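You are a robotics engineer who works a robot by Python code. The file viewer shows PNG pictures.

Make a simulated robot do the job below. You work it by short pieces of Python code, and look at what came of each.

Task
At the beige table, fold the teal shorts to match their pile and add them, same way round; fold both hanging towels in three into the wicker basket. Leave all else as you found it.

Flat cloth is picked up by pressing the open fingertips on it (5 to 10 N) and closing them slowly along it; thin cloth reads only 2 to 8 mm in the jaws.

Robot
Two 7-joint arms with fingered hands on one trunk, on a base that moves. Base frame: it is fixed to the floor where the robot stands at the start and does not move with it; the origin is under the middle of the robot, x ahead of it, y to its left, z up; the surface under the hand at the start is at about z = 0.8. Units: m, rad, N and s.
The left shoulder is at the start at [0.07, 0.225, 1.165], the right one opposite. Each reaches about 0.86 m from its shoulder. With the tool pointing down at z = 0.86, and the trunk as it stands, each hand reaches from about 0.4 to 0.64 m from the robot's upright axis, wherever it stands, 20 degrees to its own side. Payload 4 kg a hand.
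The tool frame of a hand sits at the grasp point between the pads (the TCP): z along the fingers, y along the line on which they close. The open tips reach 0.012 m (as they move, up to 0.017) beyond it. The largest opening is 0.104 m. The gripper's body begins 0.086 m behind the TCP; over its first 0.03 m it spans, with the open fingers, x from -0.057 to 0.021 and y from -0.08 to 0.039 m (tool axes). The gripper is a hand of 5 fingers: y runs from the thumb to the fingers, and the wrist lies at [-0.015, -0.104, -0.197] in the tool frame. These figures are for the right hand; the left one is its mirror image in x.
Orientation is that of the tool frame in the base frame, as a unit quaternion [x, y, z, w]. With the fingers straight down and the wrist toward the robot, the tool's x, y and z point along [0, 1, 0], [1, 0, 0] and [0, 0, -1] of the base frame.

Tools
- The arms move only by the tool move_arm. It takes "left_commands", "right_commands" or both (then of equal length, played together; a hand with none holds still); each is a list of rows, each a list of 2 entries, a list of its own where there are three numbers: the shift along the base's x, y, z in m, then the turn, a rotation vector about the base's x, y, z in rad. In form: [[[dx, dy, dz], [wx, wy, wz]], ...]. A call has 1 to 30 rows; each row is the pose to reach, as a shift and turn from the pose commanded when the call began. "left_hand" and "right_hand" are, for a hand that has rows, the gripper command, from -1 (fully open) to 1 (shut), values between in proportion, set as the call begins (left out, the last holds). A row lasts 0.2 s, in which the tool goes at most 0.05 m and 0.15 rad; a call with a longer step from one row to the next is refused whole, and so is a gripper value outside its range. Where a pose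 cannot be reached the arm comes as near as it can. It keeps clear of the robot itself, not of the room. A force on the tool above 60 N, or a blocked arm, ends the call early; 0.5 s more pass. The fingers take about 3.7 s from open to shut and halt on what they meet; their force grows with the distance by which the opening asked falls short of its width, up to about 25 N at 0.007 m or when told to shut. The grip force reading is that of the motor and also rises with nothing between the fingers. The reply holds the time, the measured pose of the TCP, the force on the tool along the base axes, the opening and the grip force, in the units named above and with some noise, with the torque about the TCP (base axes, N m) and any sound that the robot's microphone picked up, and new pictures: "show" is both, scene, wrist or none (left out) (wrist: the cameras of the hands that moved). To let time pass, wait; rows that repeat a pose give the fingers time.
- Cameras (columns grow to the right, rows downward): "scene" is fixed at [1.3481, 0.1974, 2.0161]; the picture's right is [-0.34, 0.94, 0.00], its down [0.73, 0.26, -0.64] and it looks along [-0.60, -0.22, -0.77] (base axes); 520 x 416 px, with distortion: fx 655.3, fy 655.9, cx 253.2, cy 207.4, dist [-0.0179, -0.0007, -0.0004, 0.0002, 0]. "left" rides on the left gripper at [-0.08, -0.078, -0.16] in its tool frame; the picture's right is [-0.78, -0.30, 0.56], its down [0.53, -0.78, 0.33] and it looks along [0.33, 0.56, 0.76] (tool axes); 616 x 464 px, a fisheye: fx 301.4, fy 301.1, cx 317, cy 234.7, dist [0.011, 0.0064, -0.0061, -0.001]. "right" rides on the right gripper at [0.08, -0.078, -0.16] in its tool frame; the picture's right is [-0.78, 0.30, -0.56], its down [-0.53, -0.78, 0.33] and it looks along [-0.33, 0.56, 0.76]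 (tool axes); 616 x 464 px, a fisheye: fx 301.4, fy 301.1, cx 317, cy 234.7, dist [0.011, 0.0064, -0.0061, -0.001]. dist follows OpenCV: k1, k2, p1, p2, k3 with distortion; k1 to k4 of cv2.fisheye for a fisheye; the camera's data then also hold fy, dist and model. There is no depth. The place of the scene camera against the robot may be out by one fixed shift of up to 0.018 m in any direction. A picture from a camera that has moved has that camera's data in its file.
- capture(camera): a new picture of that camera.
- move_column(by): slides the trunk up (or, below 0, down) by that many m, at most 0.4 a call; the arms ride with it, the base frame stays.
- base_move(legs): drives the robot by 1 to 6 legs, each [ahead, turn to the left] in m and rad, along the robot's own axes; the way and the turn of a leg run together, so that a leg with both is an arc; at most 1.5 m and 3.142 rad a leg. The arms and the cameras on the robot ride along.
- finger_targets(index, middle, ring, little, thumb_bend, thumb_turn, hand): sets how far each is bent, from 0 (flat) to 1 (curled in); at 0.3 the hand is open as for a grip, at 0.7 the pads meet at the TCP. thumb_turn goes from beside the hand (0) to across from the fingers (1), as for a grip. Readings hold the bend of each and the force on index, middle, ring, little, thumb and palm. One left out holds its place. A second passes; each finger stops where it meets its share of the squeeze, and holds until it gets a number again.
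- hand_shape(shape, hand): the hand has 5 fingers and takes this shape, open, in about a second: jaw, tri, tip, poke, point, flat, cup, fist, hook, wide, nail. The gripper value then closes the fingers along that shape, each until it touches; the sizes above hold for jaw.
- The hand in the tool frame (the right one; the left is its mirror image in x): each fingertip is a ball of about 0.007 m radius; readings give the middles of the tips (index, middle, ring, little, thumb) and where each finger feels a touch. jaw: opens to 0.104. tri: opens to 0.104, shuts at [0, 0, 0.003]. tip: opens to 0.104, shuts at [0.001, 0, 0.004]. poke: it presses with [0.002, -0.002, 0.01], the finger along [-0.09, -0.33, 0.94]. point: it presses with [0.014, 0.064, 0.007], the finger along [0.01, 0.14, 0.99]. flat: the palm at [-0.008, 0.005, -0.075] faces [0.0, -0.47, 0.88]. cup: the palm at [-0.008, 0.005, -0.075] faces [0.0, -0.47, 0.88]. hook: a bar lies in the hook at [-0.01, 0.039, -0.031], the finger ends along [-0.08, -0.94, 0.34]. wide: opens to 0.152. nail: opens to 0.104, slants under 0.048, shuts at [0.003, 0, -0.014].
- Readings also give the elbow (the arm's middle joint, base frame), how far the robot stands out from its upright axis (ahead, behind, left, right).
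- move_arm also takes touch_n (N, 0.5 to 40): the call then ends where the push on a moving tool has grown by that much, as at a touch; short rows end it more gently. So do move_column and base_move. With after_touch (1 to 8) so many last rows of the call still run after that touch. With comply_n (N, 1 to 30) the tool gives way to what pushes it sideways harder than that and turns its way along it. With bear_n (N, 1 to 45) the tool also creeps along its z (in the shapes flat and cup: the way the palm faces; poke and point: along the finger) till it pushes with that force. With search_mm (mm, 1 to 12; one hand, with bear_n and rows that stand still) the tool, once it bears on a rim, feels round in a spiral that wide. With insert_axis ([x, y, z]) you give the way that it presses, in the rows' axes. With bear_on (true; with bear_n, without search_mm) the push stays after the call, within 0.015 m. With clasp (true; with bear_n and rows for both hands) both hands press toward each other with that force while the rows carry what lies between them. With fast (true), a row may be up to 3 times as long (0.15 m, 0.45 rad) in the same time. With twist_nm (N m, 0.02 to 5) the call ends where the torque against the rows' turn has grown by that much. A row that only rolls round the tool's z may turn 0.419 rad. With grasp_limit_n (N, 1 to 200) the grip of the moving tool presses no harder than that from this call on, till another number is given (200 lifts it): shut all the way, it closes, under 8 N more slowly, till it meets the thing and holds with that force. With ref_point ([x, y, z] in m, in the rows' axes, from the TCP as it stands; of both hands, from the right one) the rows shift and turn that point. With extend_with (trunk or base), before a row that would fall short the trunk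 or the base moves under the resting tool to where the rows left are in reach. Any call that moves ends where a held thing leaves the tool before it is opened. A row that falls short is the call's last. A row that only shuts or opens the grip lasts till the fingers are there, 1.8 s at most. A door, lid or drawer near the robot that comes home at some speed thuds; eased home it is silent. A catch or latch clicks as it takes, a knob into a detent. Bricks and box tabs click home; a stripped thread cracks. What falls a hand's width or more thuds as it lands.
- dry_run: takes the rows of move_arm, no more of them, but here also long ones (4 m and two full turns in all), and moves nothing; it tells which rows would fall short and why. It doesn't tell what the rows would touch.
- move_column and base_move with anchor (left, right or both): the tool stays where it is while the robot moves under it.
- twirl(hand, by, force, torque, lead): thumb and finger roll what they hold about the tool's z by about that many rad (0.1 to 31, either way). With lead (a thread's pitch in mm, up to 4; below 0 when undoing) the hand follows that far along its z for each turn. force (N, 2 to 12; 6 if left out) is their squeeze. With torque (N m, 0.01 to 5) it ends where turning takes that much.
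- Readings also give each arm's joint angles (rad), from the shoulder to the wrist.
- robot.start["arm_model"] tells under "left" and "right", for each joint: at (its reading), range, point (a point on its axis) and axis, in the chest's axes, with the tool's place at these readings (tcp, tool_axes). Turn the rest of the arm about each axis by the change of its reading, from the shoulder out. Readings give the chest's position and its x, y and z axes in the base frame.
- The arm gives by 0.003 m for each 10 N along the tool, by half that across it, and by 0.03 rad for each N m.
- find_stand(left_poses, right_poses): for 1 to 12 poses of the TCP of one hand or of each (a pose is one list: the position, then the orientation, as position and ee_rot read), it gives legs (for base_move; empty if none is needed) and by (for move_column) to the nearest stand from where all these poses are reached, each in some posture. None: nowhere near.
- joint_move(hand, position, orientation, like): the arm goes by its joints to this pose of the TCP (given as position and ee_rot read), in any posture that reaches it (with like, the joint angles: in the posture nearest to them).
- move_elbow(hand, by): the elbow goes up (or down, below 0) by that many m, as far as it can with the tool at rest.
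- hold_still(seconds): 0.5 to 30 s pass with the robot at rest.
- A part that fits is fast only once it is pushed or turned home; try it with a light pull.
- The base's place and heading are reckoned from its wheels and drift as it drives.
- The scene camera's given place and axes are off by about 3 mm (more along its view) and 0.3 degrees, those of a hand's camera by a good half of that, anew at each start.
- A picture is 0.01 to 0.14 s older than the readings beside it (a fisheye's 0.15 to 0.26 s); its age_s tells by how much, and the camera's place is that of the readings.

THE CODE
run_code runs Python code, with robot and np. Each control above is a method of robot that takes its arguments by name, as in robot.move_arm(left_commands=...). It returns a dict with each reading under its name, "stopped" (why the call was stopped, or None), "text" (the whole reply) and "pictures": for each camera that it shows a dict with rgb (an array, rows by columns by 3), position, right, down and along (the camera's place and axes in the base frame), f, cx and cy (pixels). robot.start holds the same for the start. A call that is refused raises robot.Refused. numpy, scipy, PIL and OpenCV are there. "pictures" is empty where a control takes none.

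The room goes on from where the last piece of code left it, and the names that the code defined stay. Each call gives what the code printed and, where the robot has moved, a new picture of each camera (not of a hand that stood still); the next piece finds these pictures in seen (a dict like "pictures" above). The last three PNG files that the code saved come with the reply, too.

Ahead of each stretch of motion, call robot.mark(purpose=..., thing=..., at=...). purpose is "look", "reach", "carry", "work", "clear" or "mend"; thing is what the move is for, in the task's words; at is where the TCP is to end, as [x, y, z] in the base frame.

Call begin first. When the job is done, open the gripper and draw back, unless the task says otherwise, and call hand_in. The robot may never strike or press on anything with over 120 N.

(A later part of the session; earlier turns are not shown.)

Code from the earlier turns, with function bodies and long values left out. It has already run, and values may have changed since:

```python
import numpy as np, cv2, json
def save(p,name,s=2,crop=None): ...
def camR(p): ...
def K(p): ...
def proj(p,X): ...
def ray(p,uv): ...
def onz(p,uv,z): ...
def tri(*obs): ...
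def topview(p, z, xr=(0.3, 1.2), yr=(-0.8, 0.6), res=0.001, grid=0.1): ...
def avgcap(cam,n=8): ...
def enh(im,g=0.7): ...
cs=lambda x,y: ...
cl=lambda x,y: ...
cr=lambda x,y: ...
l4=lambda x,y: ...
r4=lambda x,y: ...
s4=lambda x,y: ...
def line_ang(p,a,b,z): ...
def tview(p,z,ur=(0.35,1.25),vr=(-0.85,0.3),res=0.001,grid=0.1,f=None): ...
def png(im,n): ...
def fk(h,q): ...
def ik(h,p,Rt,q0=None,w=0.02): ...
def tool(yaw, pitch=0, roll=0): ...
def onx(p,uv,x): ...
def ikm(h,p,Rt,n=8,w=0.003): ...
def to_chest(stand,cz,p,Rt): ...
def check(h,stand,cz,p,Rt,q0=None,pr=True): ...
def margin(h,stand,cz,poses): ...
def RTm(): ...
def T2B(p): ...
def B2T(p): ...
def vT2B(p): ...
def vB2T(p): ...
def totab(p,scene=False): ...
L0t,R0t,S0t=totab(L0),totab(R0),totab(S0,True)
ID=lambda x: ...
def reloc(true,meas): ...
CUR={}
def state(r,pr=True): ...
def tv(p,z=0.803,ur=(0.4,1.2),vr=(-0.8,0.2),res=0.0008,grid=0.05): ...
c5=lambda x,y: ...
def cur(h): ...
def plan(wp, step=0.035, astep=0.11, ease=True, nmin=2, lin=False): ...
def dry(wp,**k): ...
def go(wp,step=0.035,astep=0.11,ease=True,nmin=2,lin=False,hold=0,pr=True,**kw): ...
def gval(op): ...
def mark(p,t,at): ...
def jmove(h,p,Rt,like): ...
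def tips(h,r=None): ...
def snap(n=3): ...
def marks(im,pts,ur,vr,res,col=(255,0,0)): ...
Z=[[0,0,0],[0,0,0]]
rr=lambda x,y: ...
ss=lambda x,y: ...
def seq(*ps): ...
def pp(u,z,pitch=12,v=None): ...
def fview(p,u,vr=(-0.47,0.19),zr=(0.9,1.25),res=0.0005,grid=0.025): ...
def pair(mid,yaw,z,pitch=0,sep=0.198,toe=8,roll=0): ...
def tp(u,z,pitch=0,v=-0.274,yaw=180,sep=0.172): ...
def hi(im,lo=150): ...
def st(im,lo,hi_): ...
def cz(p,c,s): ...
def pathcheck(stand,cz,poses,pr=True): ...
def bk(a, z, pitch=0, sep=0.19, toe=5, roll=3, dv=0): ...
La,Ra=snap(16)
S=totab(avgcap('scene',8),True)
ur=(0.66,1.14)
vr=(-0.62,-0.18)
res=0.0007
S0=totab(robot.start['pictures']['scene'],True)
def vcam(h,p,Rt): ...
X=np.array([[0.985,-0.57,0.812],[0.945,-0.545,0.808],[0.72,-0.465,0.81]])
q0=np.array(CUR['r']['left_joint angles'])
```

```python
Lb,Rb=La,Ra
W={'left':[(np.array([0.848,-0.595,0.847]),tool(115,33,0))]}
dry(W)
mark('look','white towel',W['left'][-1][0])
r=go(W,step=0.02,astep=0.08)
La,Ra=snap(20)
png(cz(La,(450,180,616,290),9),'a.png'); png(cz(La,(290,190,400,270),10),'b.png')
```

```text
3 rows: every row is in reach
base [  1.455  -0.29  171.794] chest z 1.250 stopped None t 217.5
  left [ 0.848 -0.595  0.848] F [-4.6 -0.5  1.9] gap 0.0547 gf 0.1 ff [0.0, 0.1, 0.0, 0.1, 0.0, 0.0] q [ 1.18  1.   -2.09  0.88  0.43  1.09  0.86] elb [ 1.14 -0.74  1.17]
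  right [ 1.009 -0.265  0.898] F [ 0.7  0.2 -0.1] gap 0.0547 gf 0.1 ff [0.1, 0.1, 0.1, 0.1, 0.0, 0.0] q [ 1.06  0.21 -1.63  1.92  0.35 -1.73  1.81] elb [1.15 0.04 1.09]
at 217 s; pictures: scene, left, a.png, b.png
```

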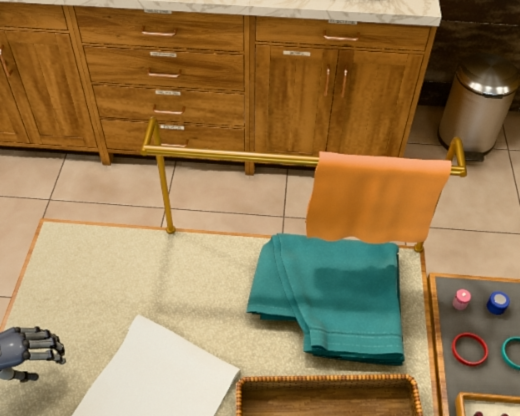

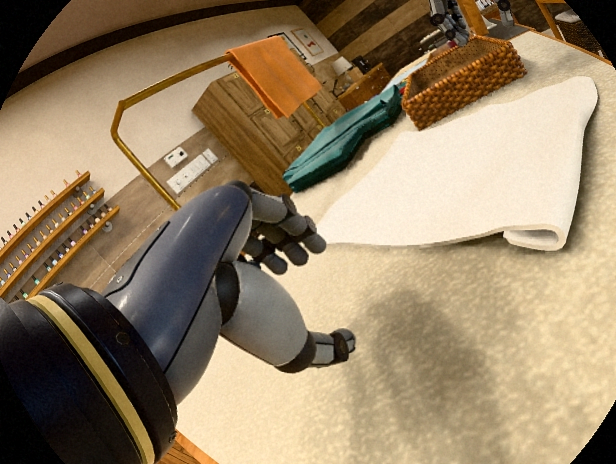

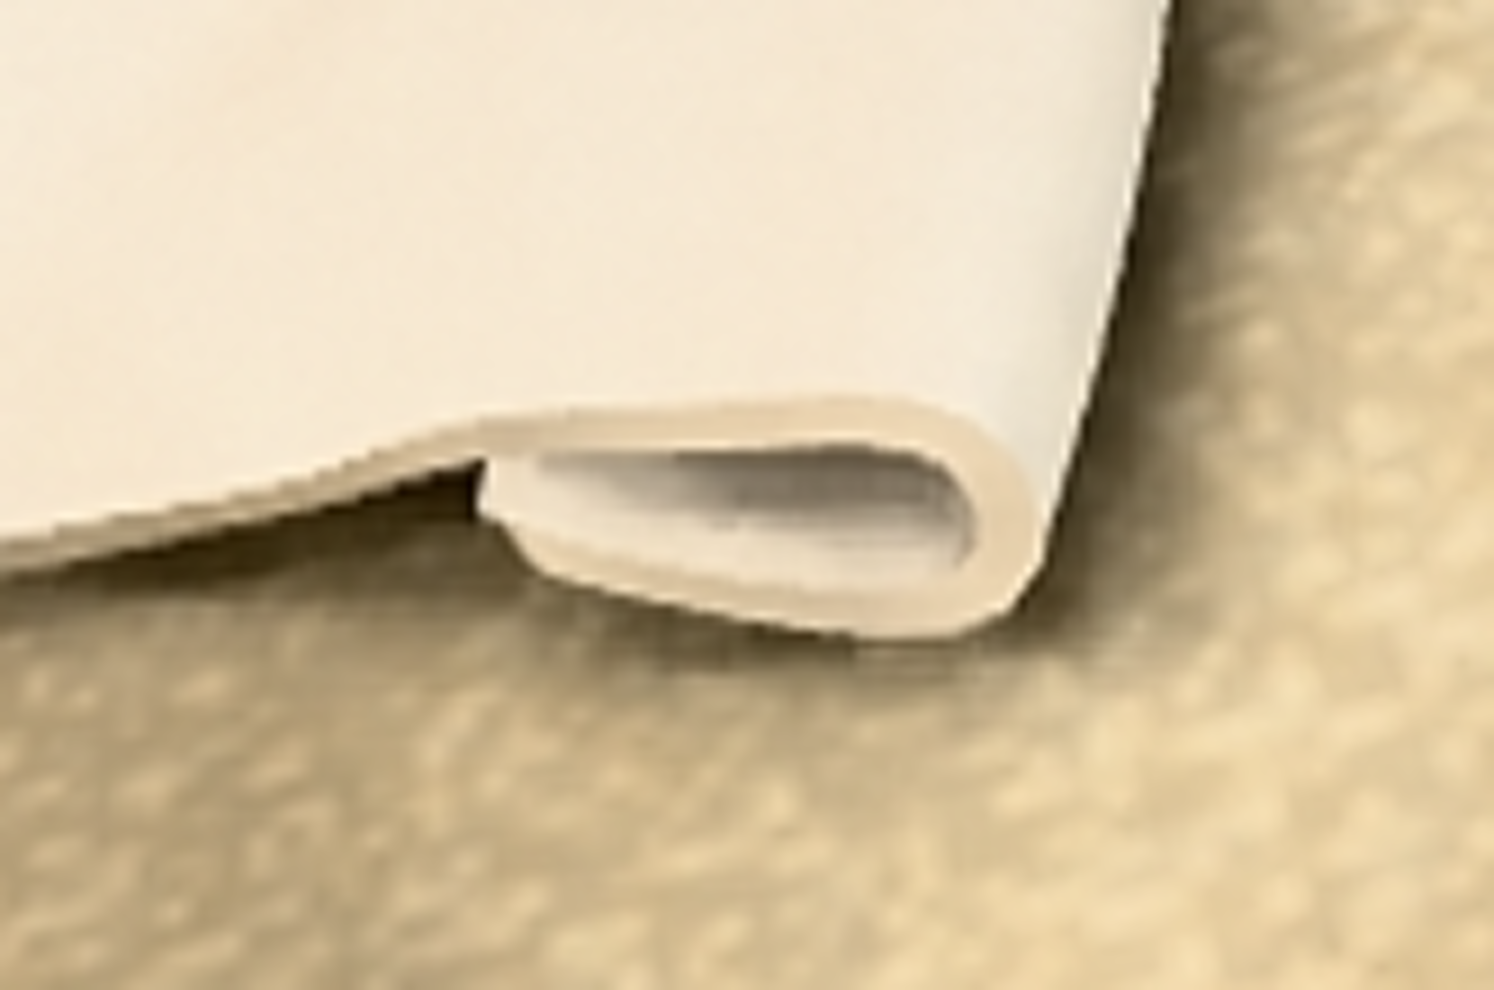

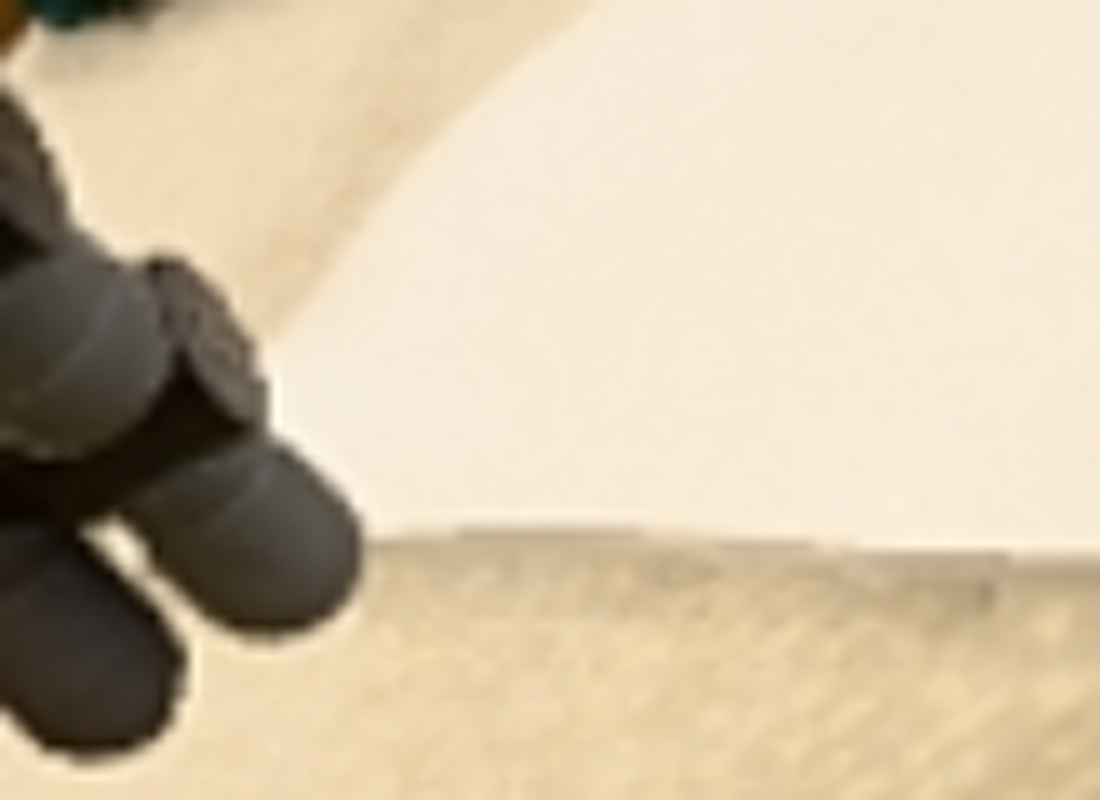

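```python
def pview(p,A,B,sr,zr,res=0.0002,grid=0.01):
    A=np.array(A,float); d=np.array(B,float)-A; d/=np.linalg.norm(d)
    zs=np.arange(zr[1],zr[0],-res); ss=np.arange(sr[0],sr[1],res)
    Zz,Sg=np.meshgrid(zs,ss,indexing='ij')
    uv=proj(p,np.stack([A[0]+Sg*d[0],A[1]+Sg*d[1],Zz],-1)).astype(np.float32)
    im=cv2.remap(p['rgb'],uv[...,0],uv[...,1],cv2.INTER_CUBIC); ov=im.copy()
    gz=np.arange(np.ceil(zr[0]/grid)*grid,zr[1],grid); gv=np.arange(np.ceil(sr[0]/grid)*grid,sr[1],grid)
    for z in gz: r_=int(round((zr[1]-z)/res)); cv2.line(ov,(0,r_),(im.shape[1],r_),(0,160,255),1)
    for v in gv: c=int(round((v-sr[0])/res)); cv2.line(ov,(c,0),(c,im.shape[0]),(0,160,255),1)
    im=cv2.addWeighted(im,0.75,ov,0.25,0)
    for z in gz: cv2.putText(im,'%.2f'%z,(2,int(round((zr[1]-z)/res))-2),0,0.4,(255,0,0),1)
    for v in gv[::2]: cv2.putText(im,'%.2f'%v,(int(round((v-sr[0])/res))+2,14),0,0.4,(255,0,0),1)
    return im
kA=tri((La,(450+535/9,180+560/9)),(Lb,(476+1125/10,175+375/10))); kB=tri((La,(450+482/9,180+510/9)),(Lb,(476+1075/10,175+320/10)))
print(kA,kB)
print('far-left',tri((Lb,(351,180)),(S,(138.5,314.5)),(Ra,(165,48))))
print('far-right',tri((Ra,(304,157)),(S,(240,369.5))))
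print('near-right',tri((Ra,(151.5,403.5)),(La,(594,77))))
A=(0.71,-0.457);B=(0.985,-0.562)
png(np.vstack([pview(Lb,A,B,(-0.03,0.33),(0.78,0.85),0.00025),pview(La,A,B,(-0.03,0.33),(0.78,0.85),0.00025)]),'a.png')
png(np.hstack([cz(L0t,(0,0,616,464),1.3),cz(R0t,(0,0,616,464),1.3)]),'b.png')
png(cz(La,(470,60,616,200),7),'c.png')
```

```text
(array([ 0.954, -0.546,  0.802]), array([0.001, 0.001])) (array([ 0.951, -0.545,  0.807]), array([0., 0.]))
far-left (array([ 0.701, -0.453,  0.815]), array([0.002, 0.002, 0.003]))
far-right (array([ 0.798, -0.227,  0.807]), array([0., 0.]))
near-right (array([ 1.099, -0.348,  0.805]), array([0.001, 0.001]))
at 217 s; pictures: a.png, b.png, c.png
```

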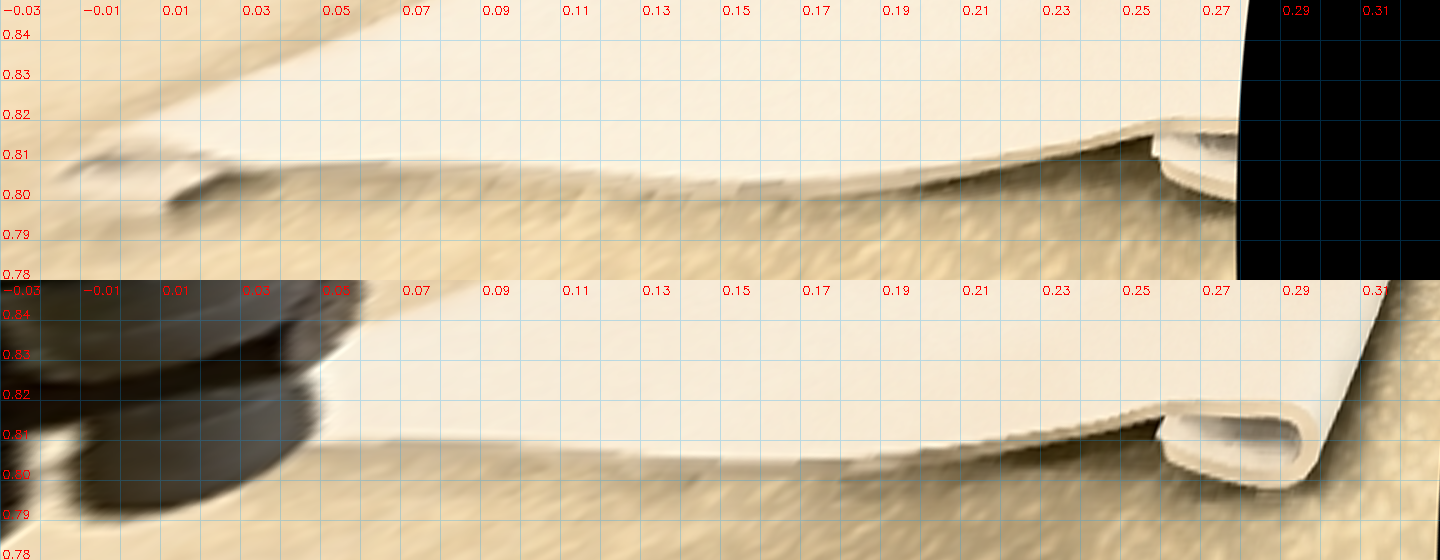

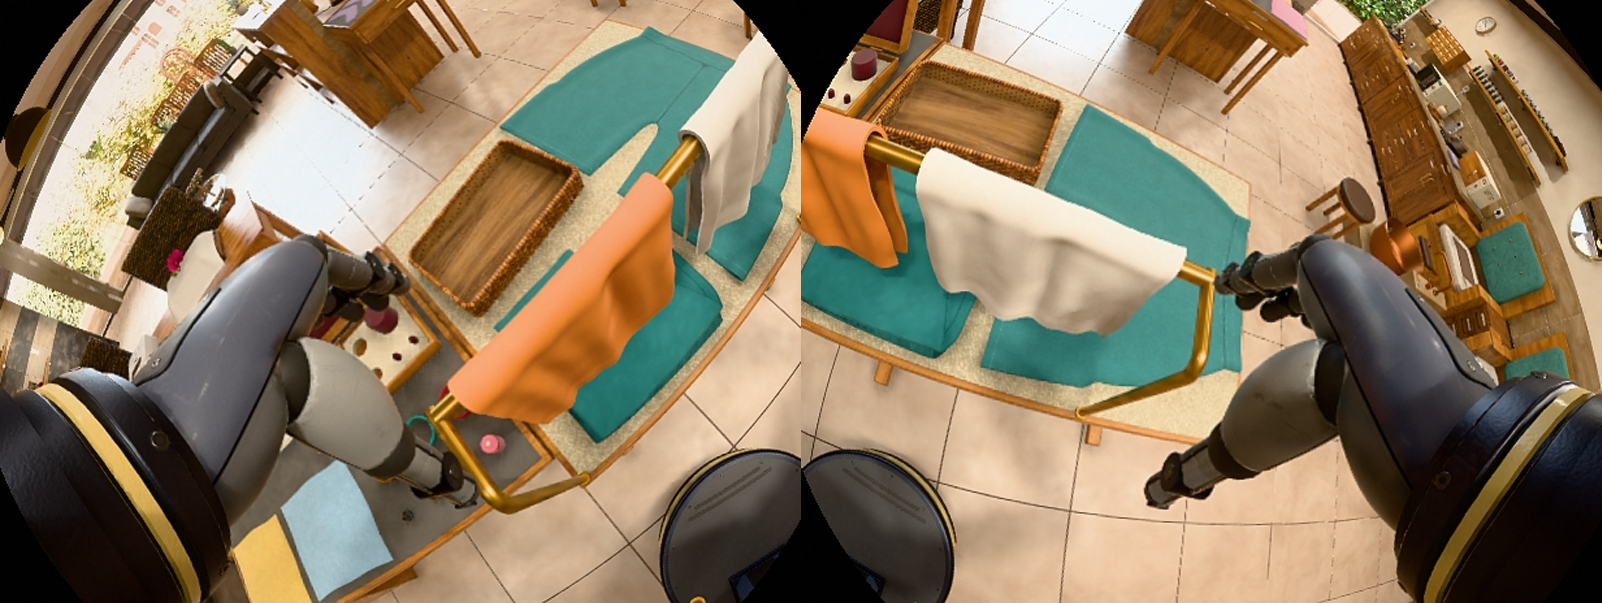

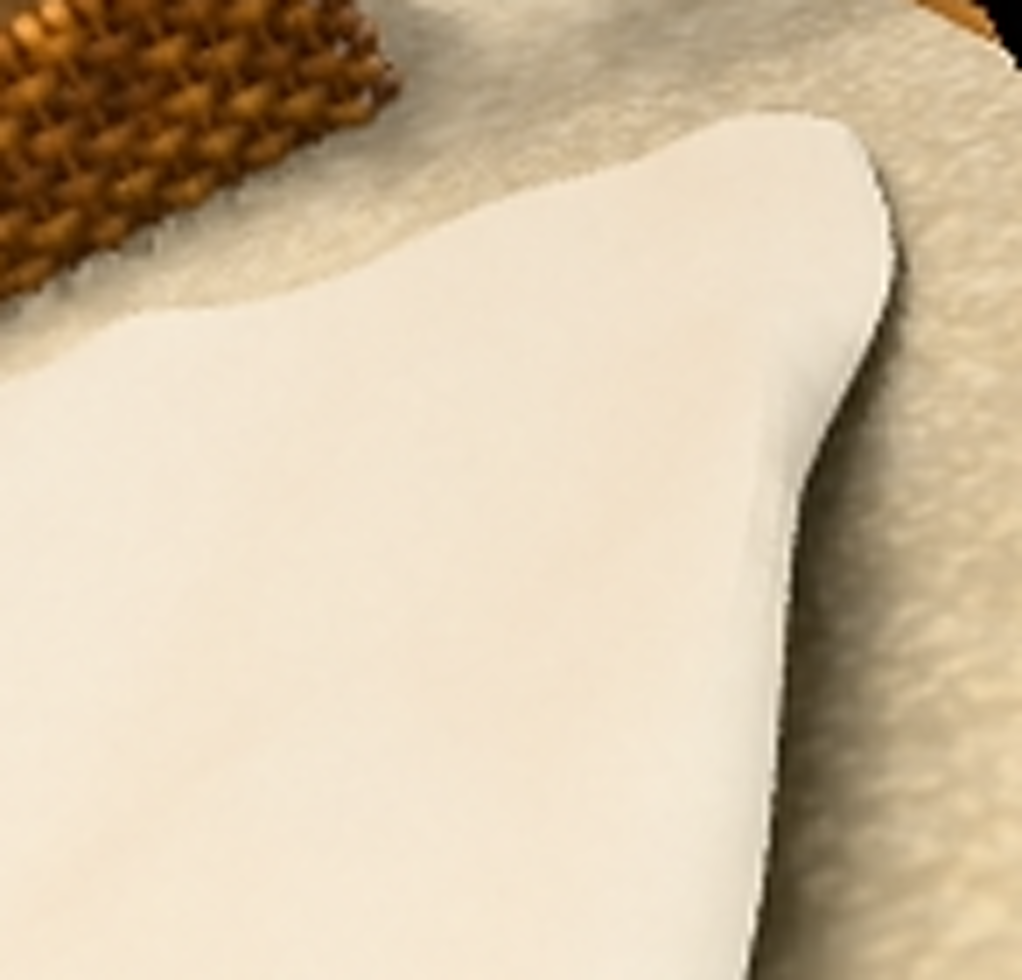

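```python
png(np.vstack([np.hstack([cz(La,(220,25,330,125),6),cz(Lb,(270,0,380,100),6)]),np.hstack([cz(Ra,(400,0,510,100),6)[:600],cz(Ra,(470,10,580,110),6)])]),'a.png')
png(np.hstack([cz(L0t,(500,90,580,210),8),cz(R0t,(20,80,100,200),8)]),'b.png')
png(cz(S,(295,140,460,255),8),'c.png')
```

```text
at 217 s; pictures: a.png, b.png, c.png
```

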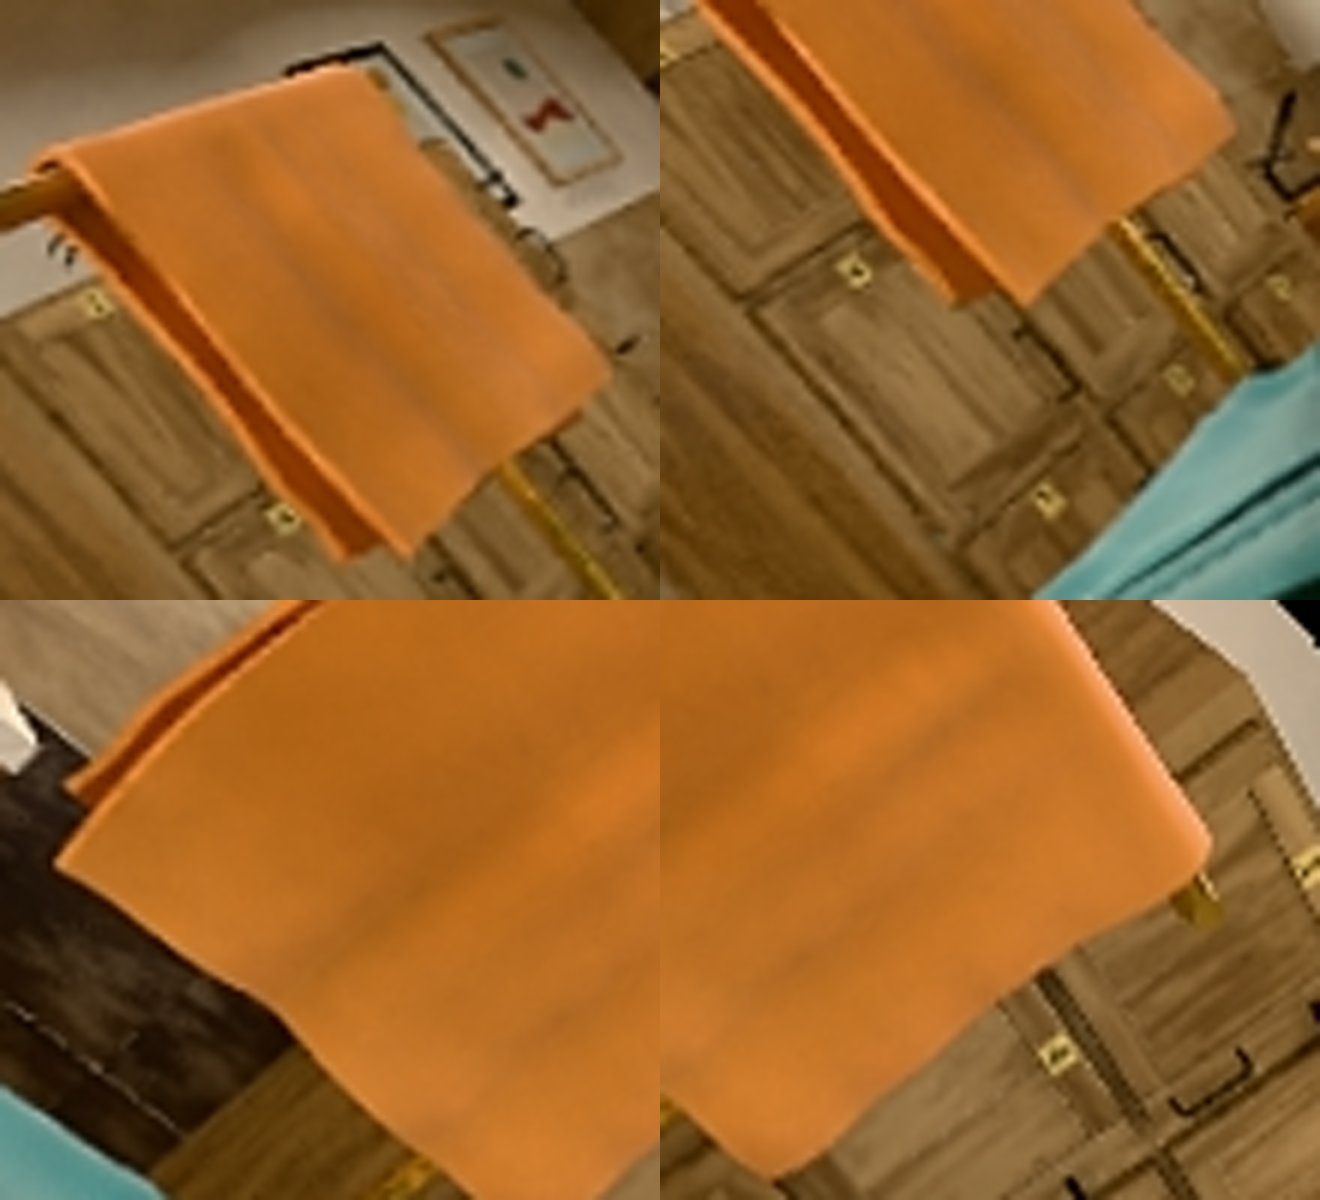

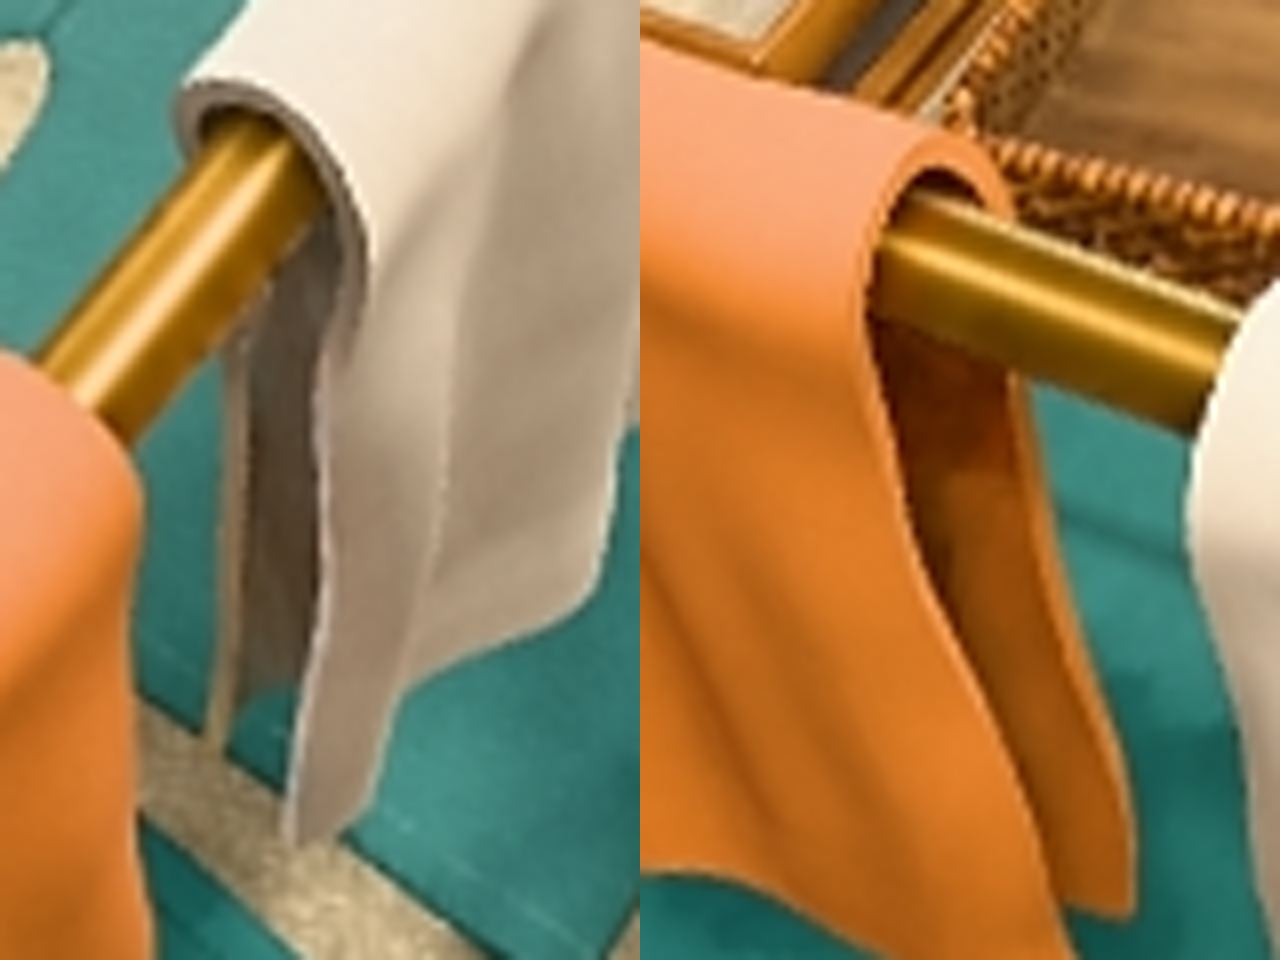

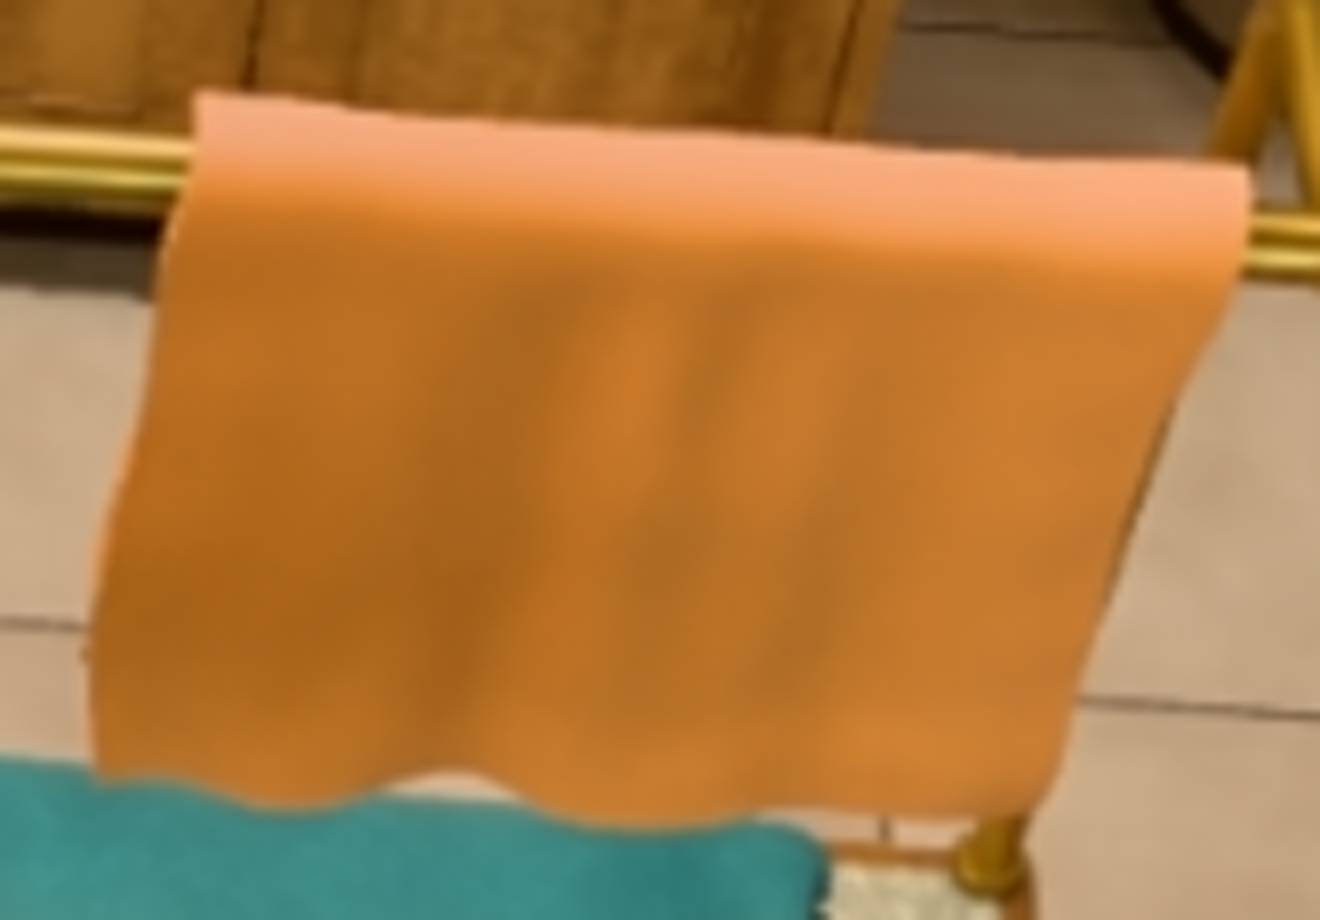

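```python
def P(x0,y0,s,x,y): return (x0+(x+0.5)/s-0.5,y0+(y+0.5)/s-0.5)
nl=[(La,P(220,25,6,408,560)),(Lb,P(270,0,6,1028-660,308)),(Ra,P(400,0,6,55,865-600)),(S,P(295,140,8,97,778))]
fl=[(La,P(220,25,6,340,562)),(Lb,P(270,0,6,952-660,306)),(Ra,P(400,0,6,68,790-600)),(S,P(295,140,8,84,655))]
tl=[(La,P(220,25,6,48,150)),(S,P(295,140,8,197,130))]
print('near-left',tri(*nl),tri(*nl[:3])); print('far-left',tri(*fl),tri(*fl[:3])); print('top',tri(*tl))
nr=[(La,P(220,25,6,610,378)),(Lb,P(270,0,6,1234-660,130)),(Ra,P(470,10,6,775-660,1180-600)),(S,P(295,140,8,1030,815))]
print('near-right',tri(*nr))
print('top-right',tri((La,P(220,25,6,360,68)),(Ra,P(470,10,6,1212-660,845-600)),(S,P(295,140,8,1250,200))))
```

```text
near-left (array([ 0.565, -0.114,  0.951]), array([0.002, 0.002, 0.002, 0.   ])) (array([ 0.566, -0.114,  0.951]), array([0.002, 0.002, 0.002]))
far-left (array([ 0.542, -0.118,  0.969]), array([0.002, 0.002, 0.001, 0.002])) (array([ 0.542, -0.117,  0.968]), array([0.002, 0.002, 0.002]))
top (array([ 0.56 , -0.105,  1.178]), array([0.003, 0.003]))
near-right (array([0.564, 0.12 , 0.963]), array([0.002, 0.003, 0.004, 0.001]))
top-right (array([0.561, 0.127, 1.175]), array([0.012, 0.004, 0.008]))
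at 217 s; pictures: none, as the robot has not moved
```

```python
def onv(p,uv,v):
    r_=ray(p,uv); return p['position']+r_*(v-p['position'][1])/r_[1]
print(L0t['position'],R0t['position'])
for v in(-0.175,-0.185,-0.195):
    print(v,onv(L0t,P(500,90,8,292,845),v).round(3),onv(L0t,P(500,90,8,212,755),v).round(3),onv(L0t,P(500,90,8,235,85),v).round(3))
png(np.hstack([cz(L0t,(510,10,616,210),5),cz(R0t,(80,100,310,300),5)]),'a.png')
png(cz(S0,(140,135,310,245),8),'b.png')
png(np.hstack([cz(Lb,(335,160,395,205),14)]),'c.png')
```

```text
[0.429 0.039 1.431] [ 0.375 -0.271  1.426]
-0.175 [ 0.545 -0.175  0.95 ] [ 0.567 -0.175  0.962] [ 0.563 -0.175  1.162]
-0.185 [ 0.551 -0.185  0.927] [ 0.574 -0.185  0.94 ] [ 0.57  -0.185  1.149]
-0.195 [ 0.556 -0.195  0.904] [ 0.58  -0.195  0.918] [ 0.576 -0.195  1.136]
at 217 s; pictures: a.png, b.png, c.png
```

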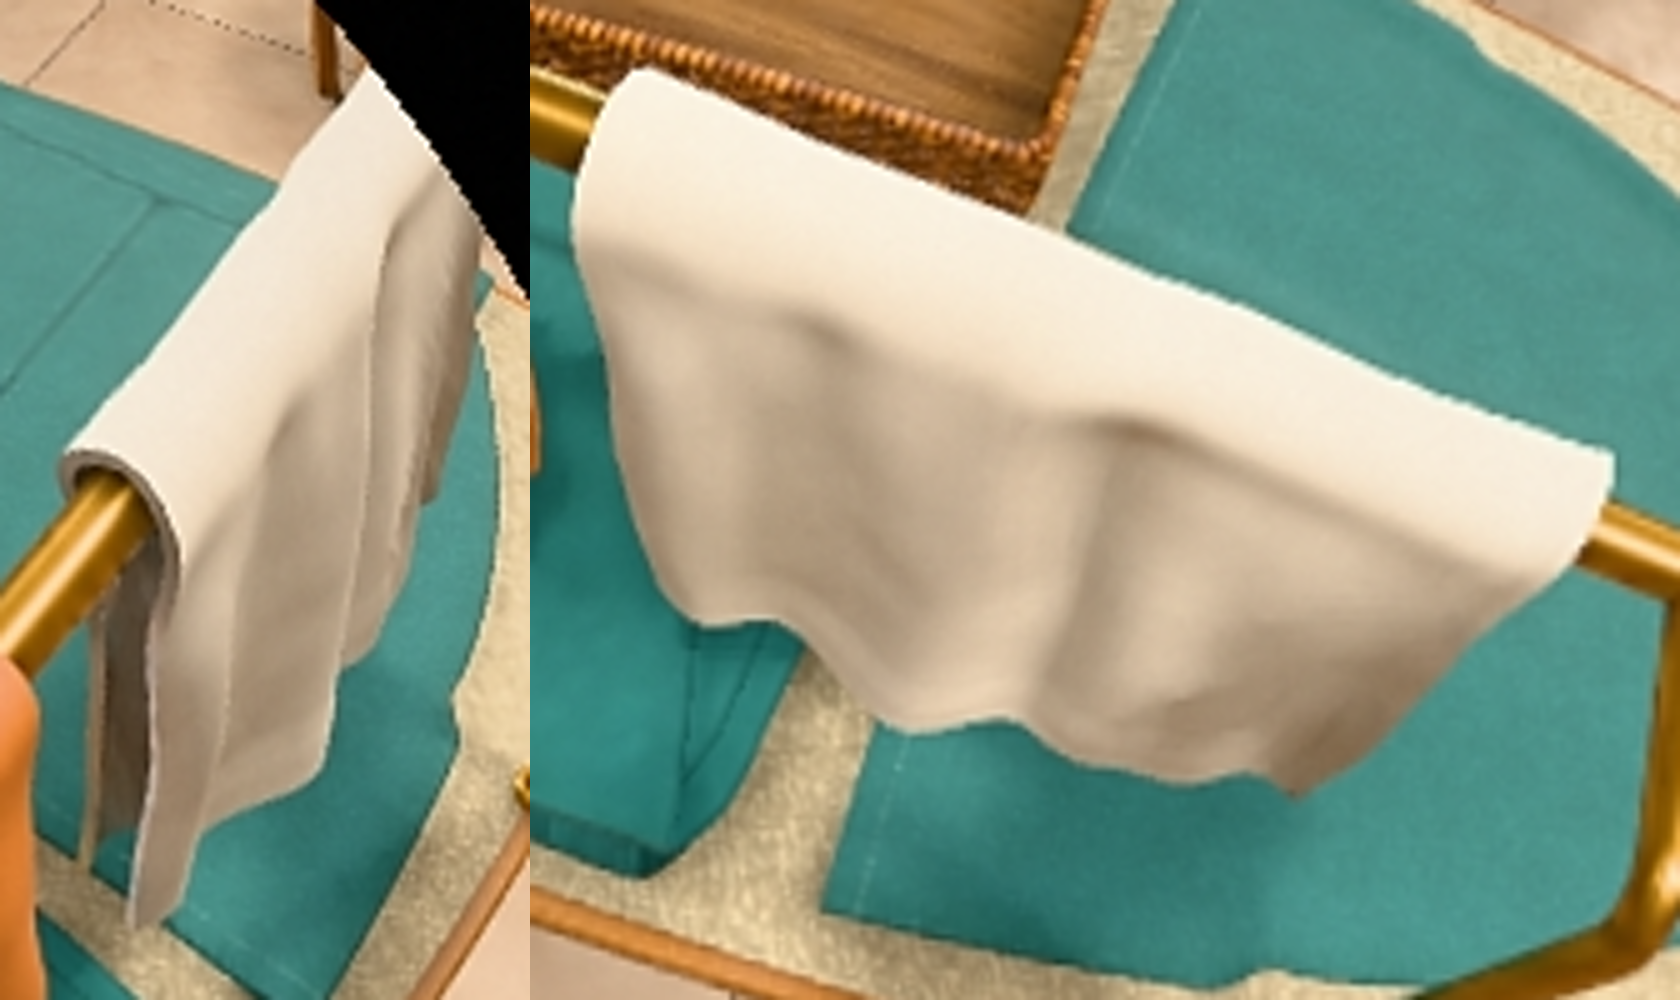

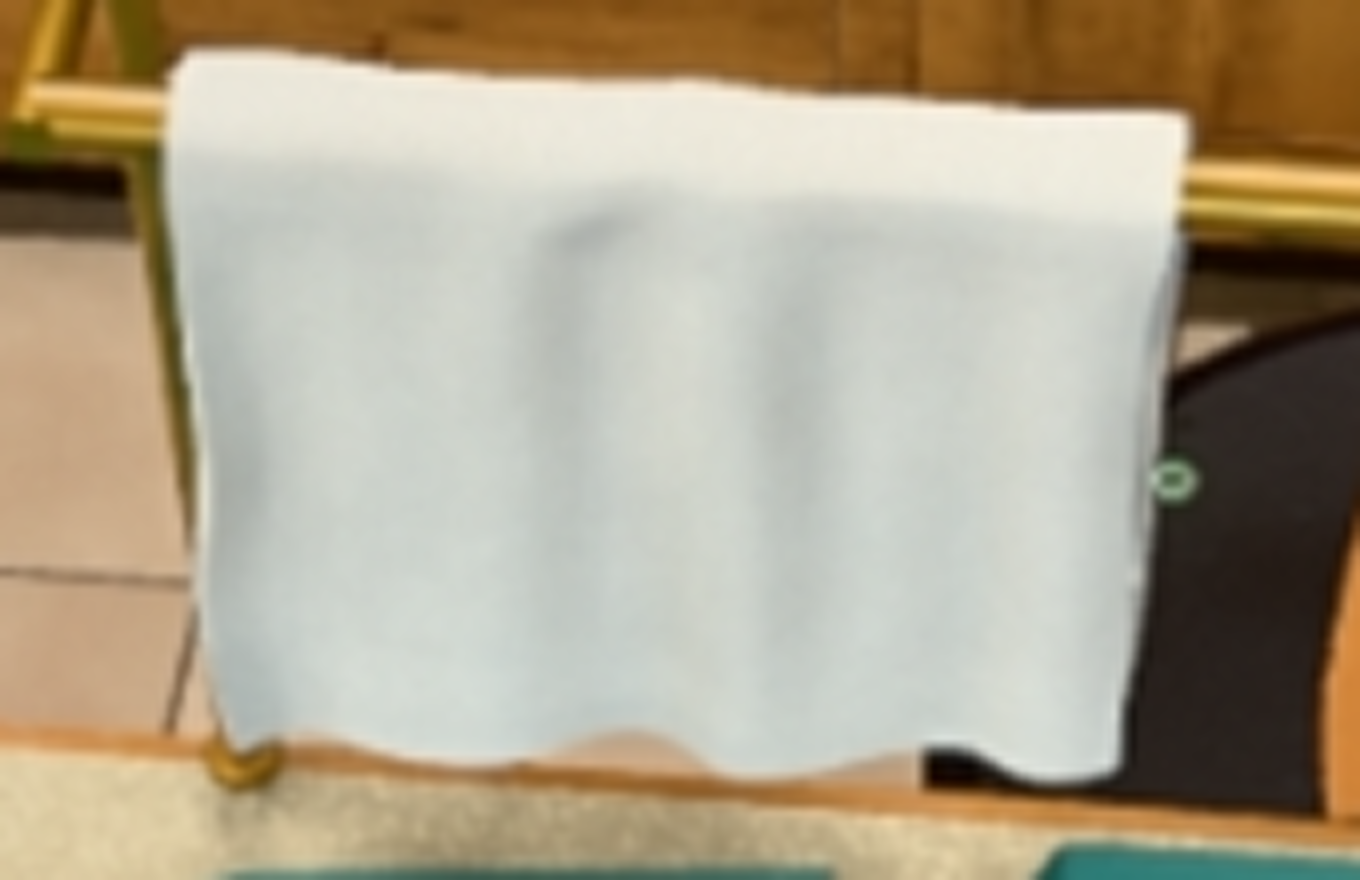

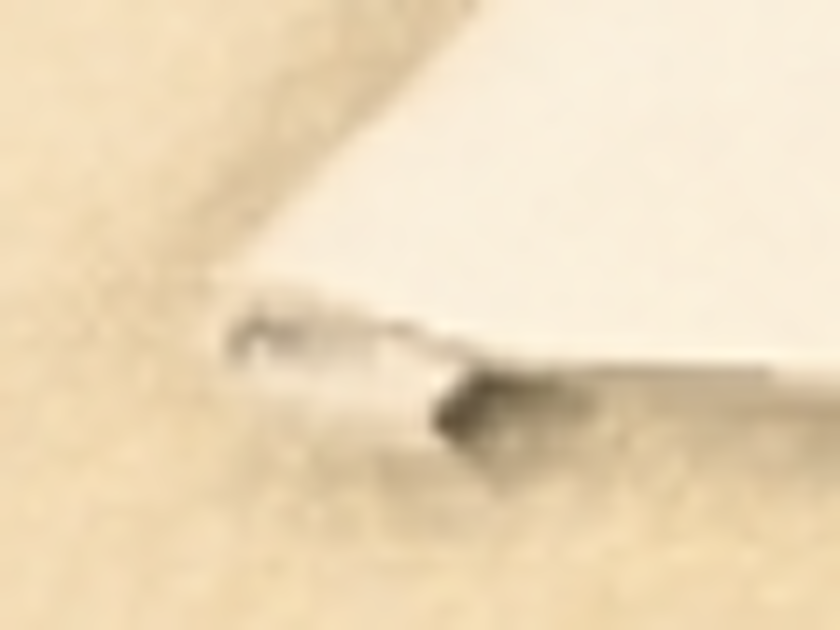

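```python
pl=np.array([0.803,-0.464,0.826]); pr=np.array([0.876,-0.299,0.826])
Rl=tool(153,0,-4); Rr=tool(166,0,3)
print('cams',np.linalg.norm(pl+Rl@[-0.08,-0.078,-0.16]-pr-Rr@[0.08,-0.078,-0.16]))
W={'left':[(np.array([0.815,-0.50,0.862]),tool(143,9,-3)),(pl,Rl)],'right':[(np.array([0.90,-0.302,0.872]),tool(165,1,3)),(pr,Rr)]}
dry(W)
mark('reach','white towel',pr-[0,0,0.01])
r=go(W,step=0.03,astep=0.11,left_hand=gval(0.052),right_hand=gval(0.052))
print(tips('left').round(3)); print(tips('right').round(3))
La,Ra=snap(4); save(La,'l.png',1.5); save(Ra,'r.png',1.5)
```

```text
cams 0.059538432045203905
10 rows: every row is in reach
base [  1.455  -0.29  171.794] chest z 1.252 stopped None t 220.2
  left [ 0.803 -0.464  0.825] F [-0.5  1.3 -0.7] gap 0.052 gf 0.0 ff [0.1, 0.0, 0.1, 0.0, 0.1, 0.1] q [ 1.65  0.63 -2.56  1.34  1.27 -0.06  0.86] elb [ 1.06 -0.64  1.25]
  right [ 0.876 -0.299  0.826] F [ 1.   0.3 -0.5] gap 0.0524 gf 0.0 ff [0.1, 0.0, 0.1, 0.0, 0.0, 0.0] q [ 1.06 -0.02 -1.6   1.2   0.43 -1.26  1.56] elb [ 1.13 -0.04  1.09]
[[ 0.776 -0.443  0.821]
 [ 0.769 -0.458  0.821]
 [ 0.759 -0.473  0.823]
 [ 0.751 -0.485  0.834]
 [ 0.833 -0.479  0.822]]
[[ 0.842 -0.296  0.823]
 [ 0.847 -0.28   0.822]
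 [ 0.85  -0.264  0.826]
 [ 0.852 -0.247  0.836]
 [ 0.909 -0.307  0.823]]
at 220 s; pictures: scene, right, left, l.png, r.png
```

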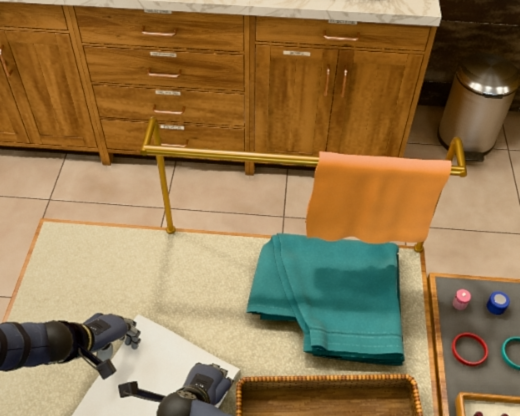

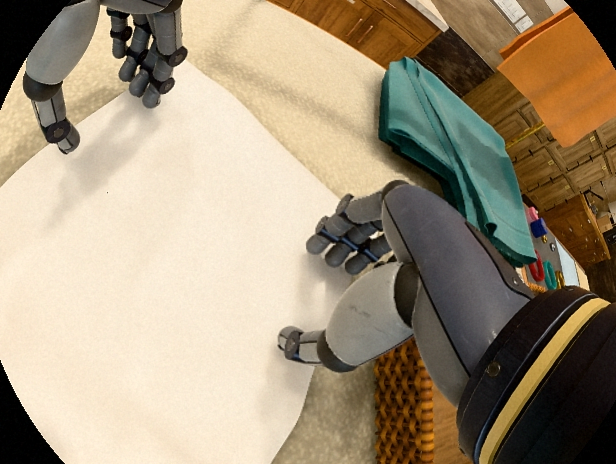

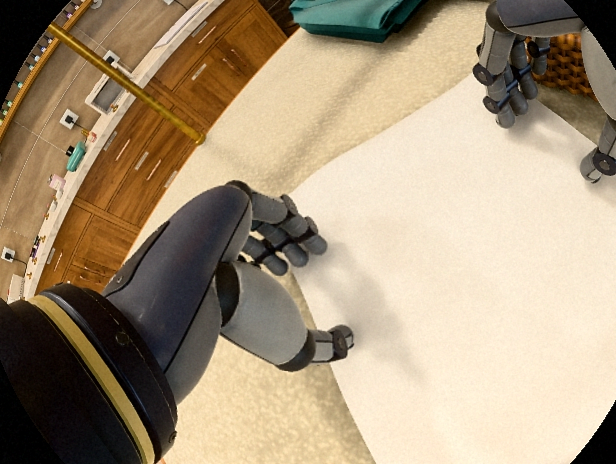

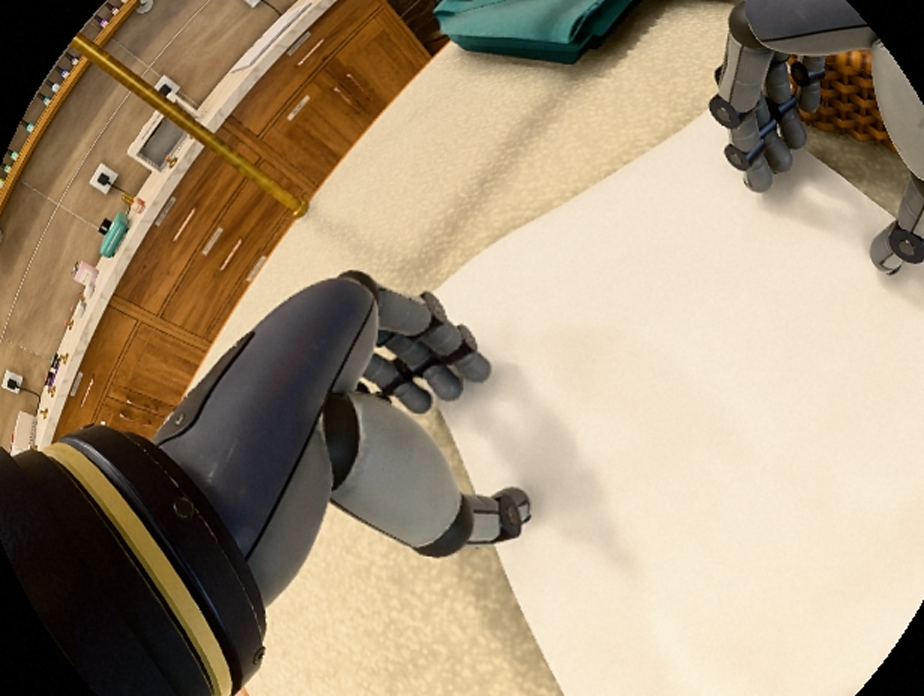

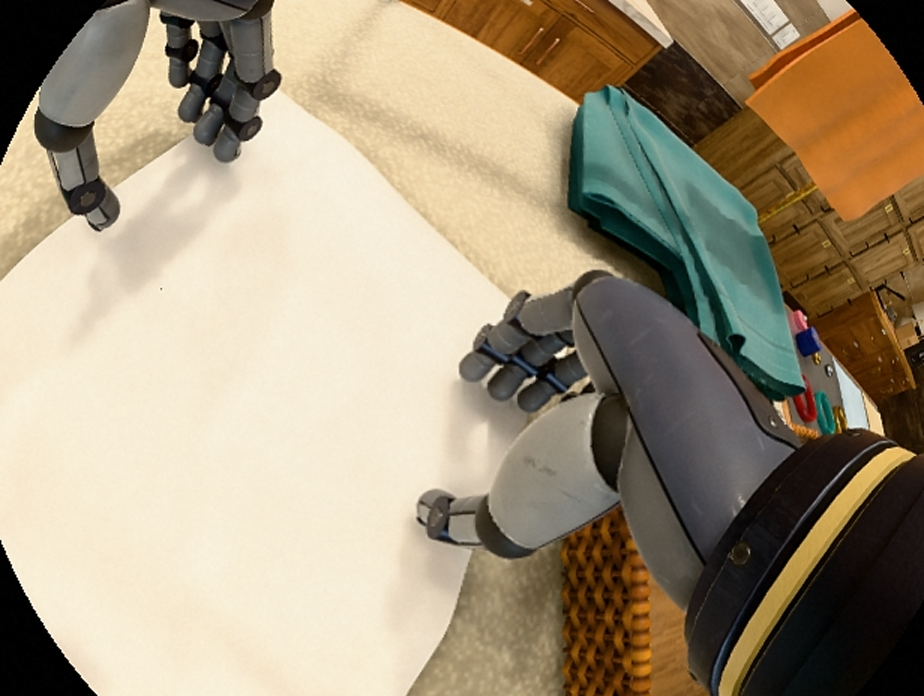

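```python
r=go({'left':[(pl-[0,0,0.009],Rl)],'right':[(pr-[0,0,0.009],Rr)]},step=0.005,hold=5,bear_n=7)
r=robot.move_arm(left_commands=[Z]*10,right_commands=[Z]*10,bear_n=8,left_hand=1,right_hand=1,grasp_limit_n=15); state(r)
print(tips('left').round(3)); print(tips('right').round(3))
La,Ra=snap(4); save(La,'l.png',1.5); save(Ra,'r.png',1.5)
```

```text
base [  1.455  -0.29  171.794] chest z 1.252 stopped None t 222.4
  left [ 0.803 -0.462  0.814] F [-0.2 -0.8  5.9] gap 0.0524 gf 0.2 ff [0.1, 0.0, 0.0, 0.0, 0.0, 0.0] q [ 1.55  0.68 -2.42  1.31  1.18 -0.12  0.86] elb [ 1.06 -0.65  1.23]
  right [ 0.875 -0.299  0.815] F [1.2 1.7 7.4] gap 0.052 gf 0.1 ff [0.0, 0.1, 0.0, 0.0, 0.1, 0.0] q [ 1.04 -0.03 -1.6   1.15  0.42 -1.22  1.55] elb [ 1.14 -0.04  1.08]
base [  1.455  -0.29  171.794] chest z 1.252 stopped None t 227.3
  left [ 0.803 -0.461  0.815] F [-2.6  2.1  8. ] gap 0.0 gf 14.8 ff [0.0, 0.0, 0.1, 0.0, 0.0, 0.0] q [ 1.55  0.68 -2.41  1.31  1.18 -0.12  0.86] elb [ 1.06 -0.65  1.23]
  right [ 0.876 -0.299  0.815] F [1.3 1.7 9.6] gap 0.0 gf 15.4 ff [0.0, 0.1, 0.1, 0.0, 0.0, 0.1] q [ 1.04 -0.03 -1.6   1.15  0.42 -1.22  1.54] elb [ 1.14 -0.04  1.08]
[[ 0.802 -0.455  0.811]
 [ 0.796 -0.469  0.811]
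 [ 0.79  -0.486  0.812]
 [ 0.781 -0.499  0.824]
 [ 0.814 -0.467  0.811]]
[[ 0.873 -0.31   0.811]
 [ 0.872 -0.288  0.81 ]
 [ 0.882 -0.272  0.813]
 [ 0.884 -0.256  0.825]
 [ 0.89  -0.306  0.811]]
at 227 s; pictures: scene, right, left, l.png, r.png
```

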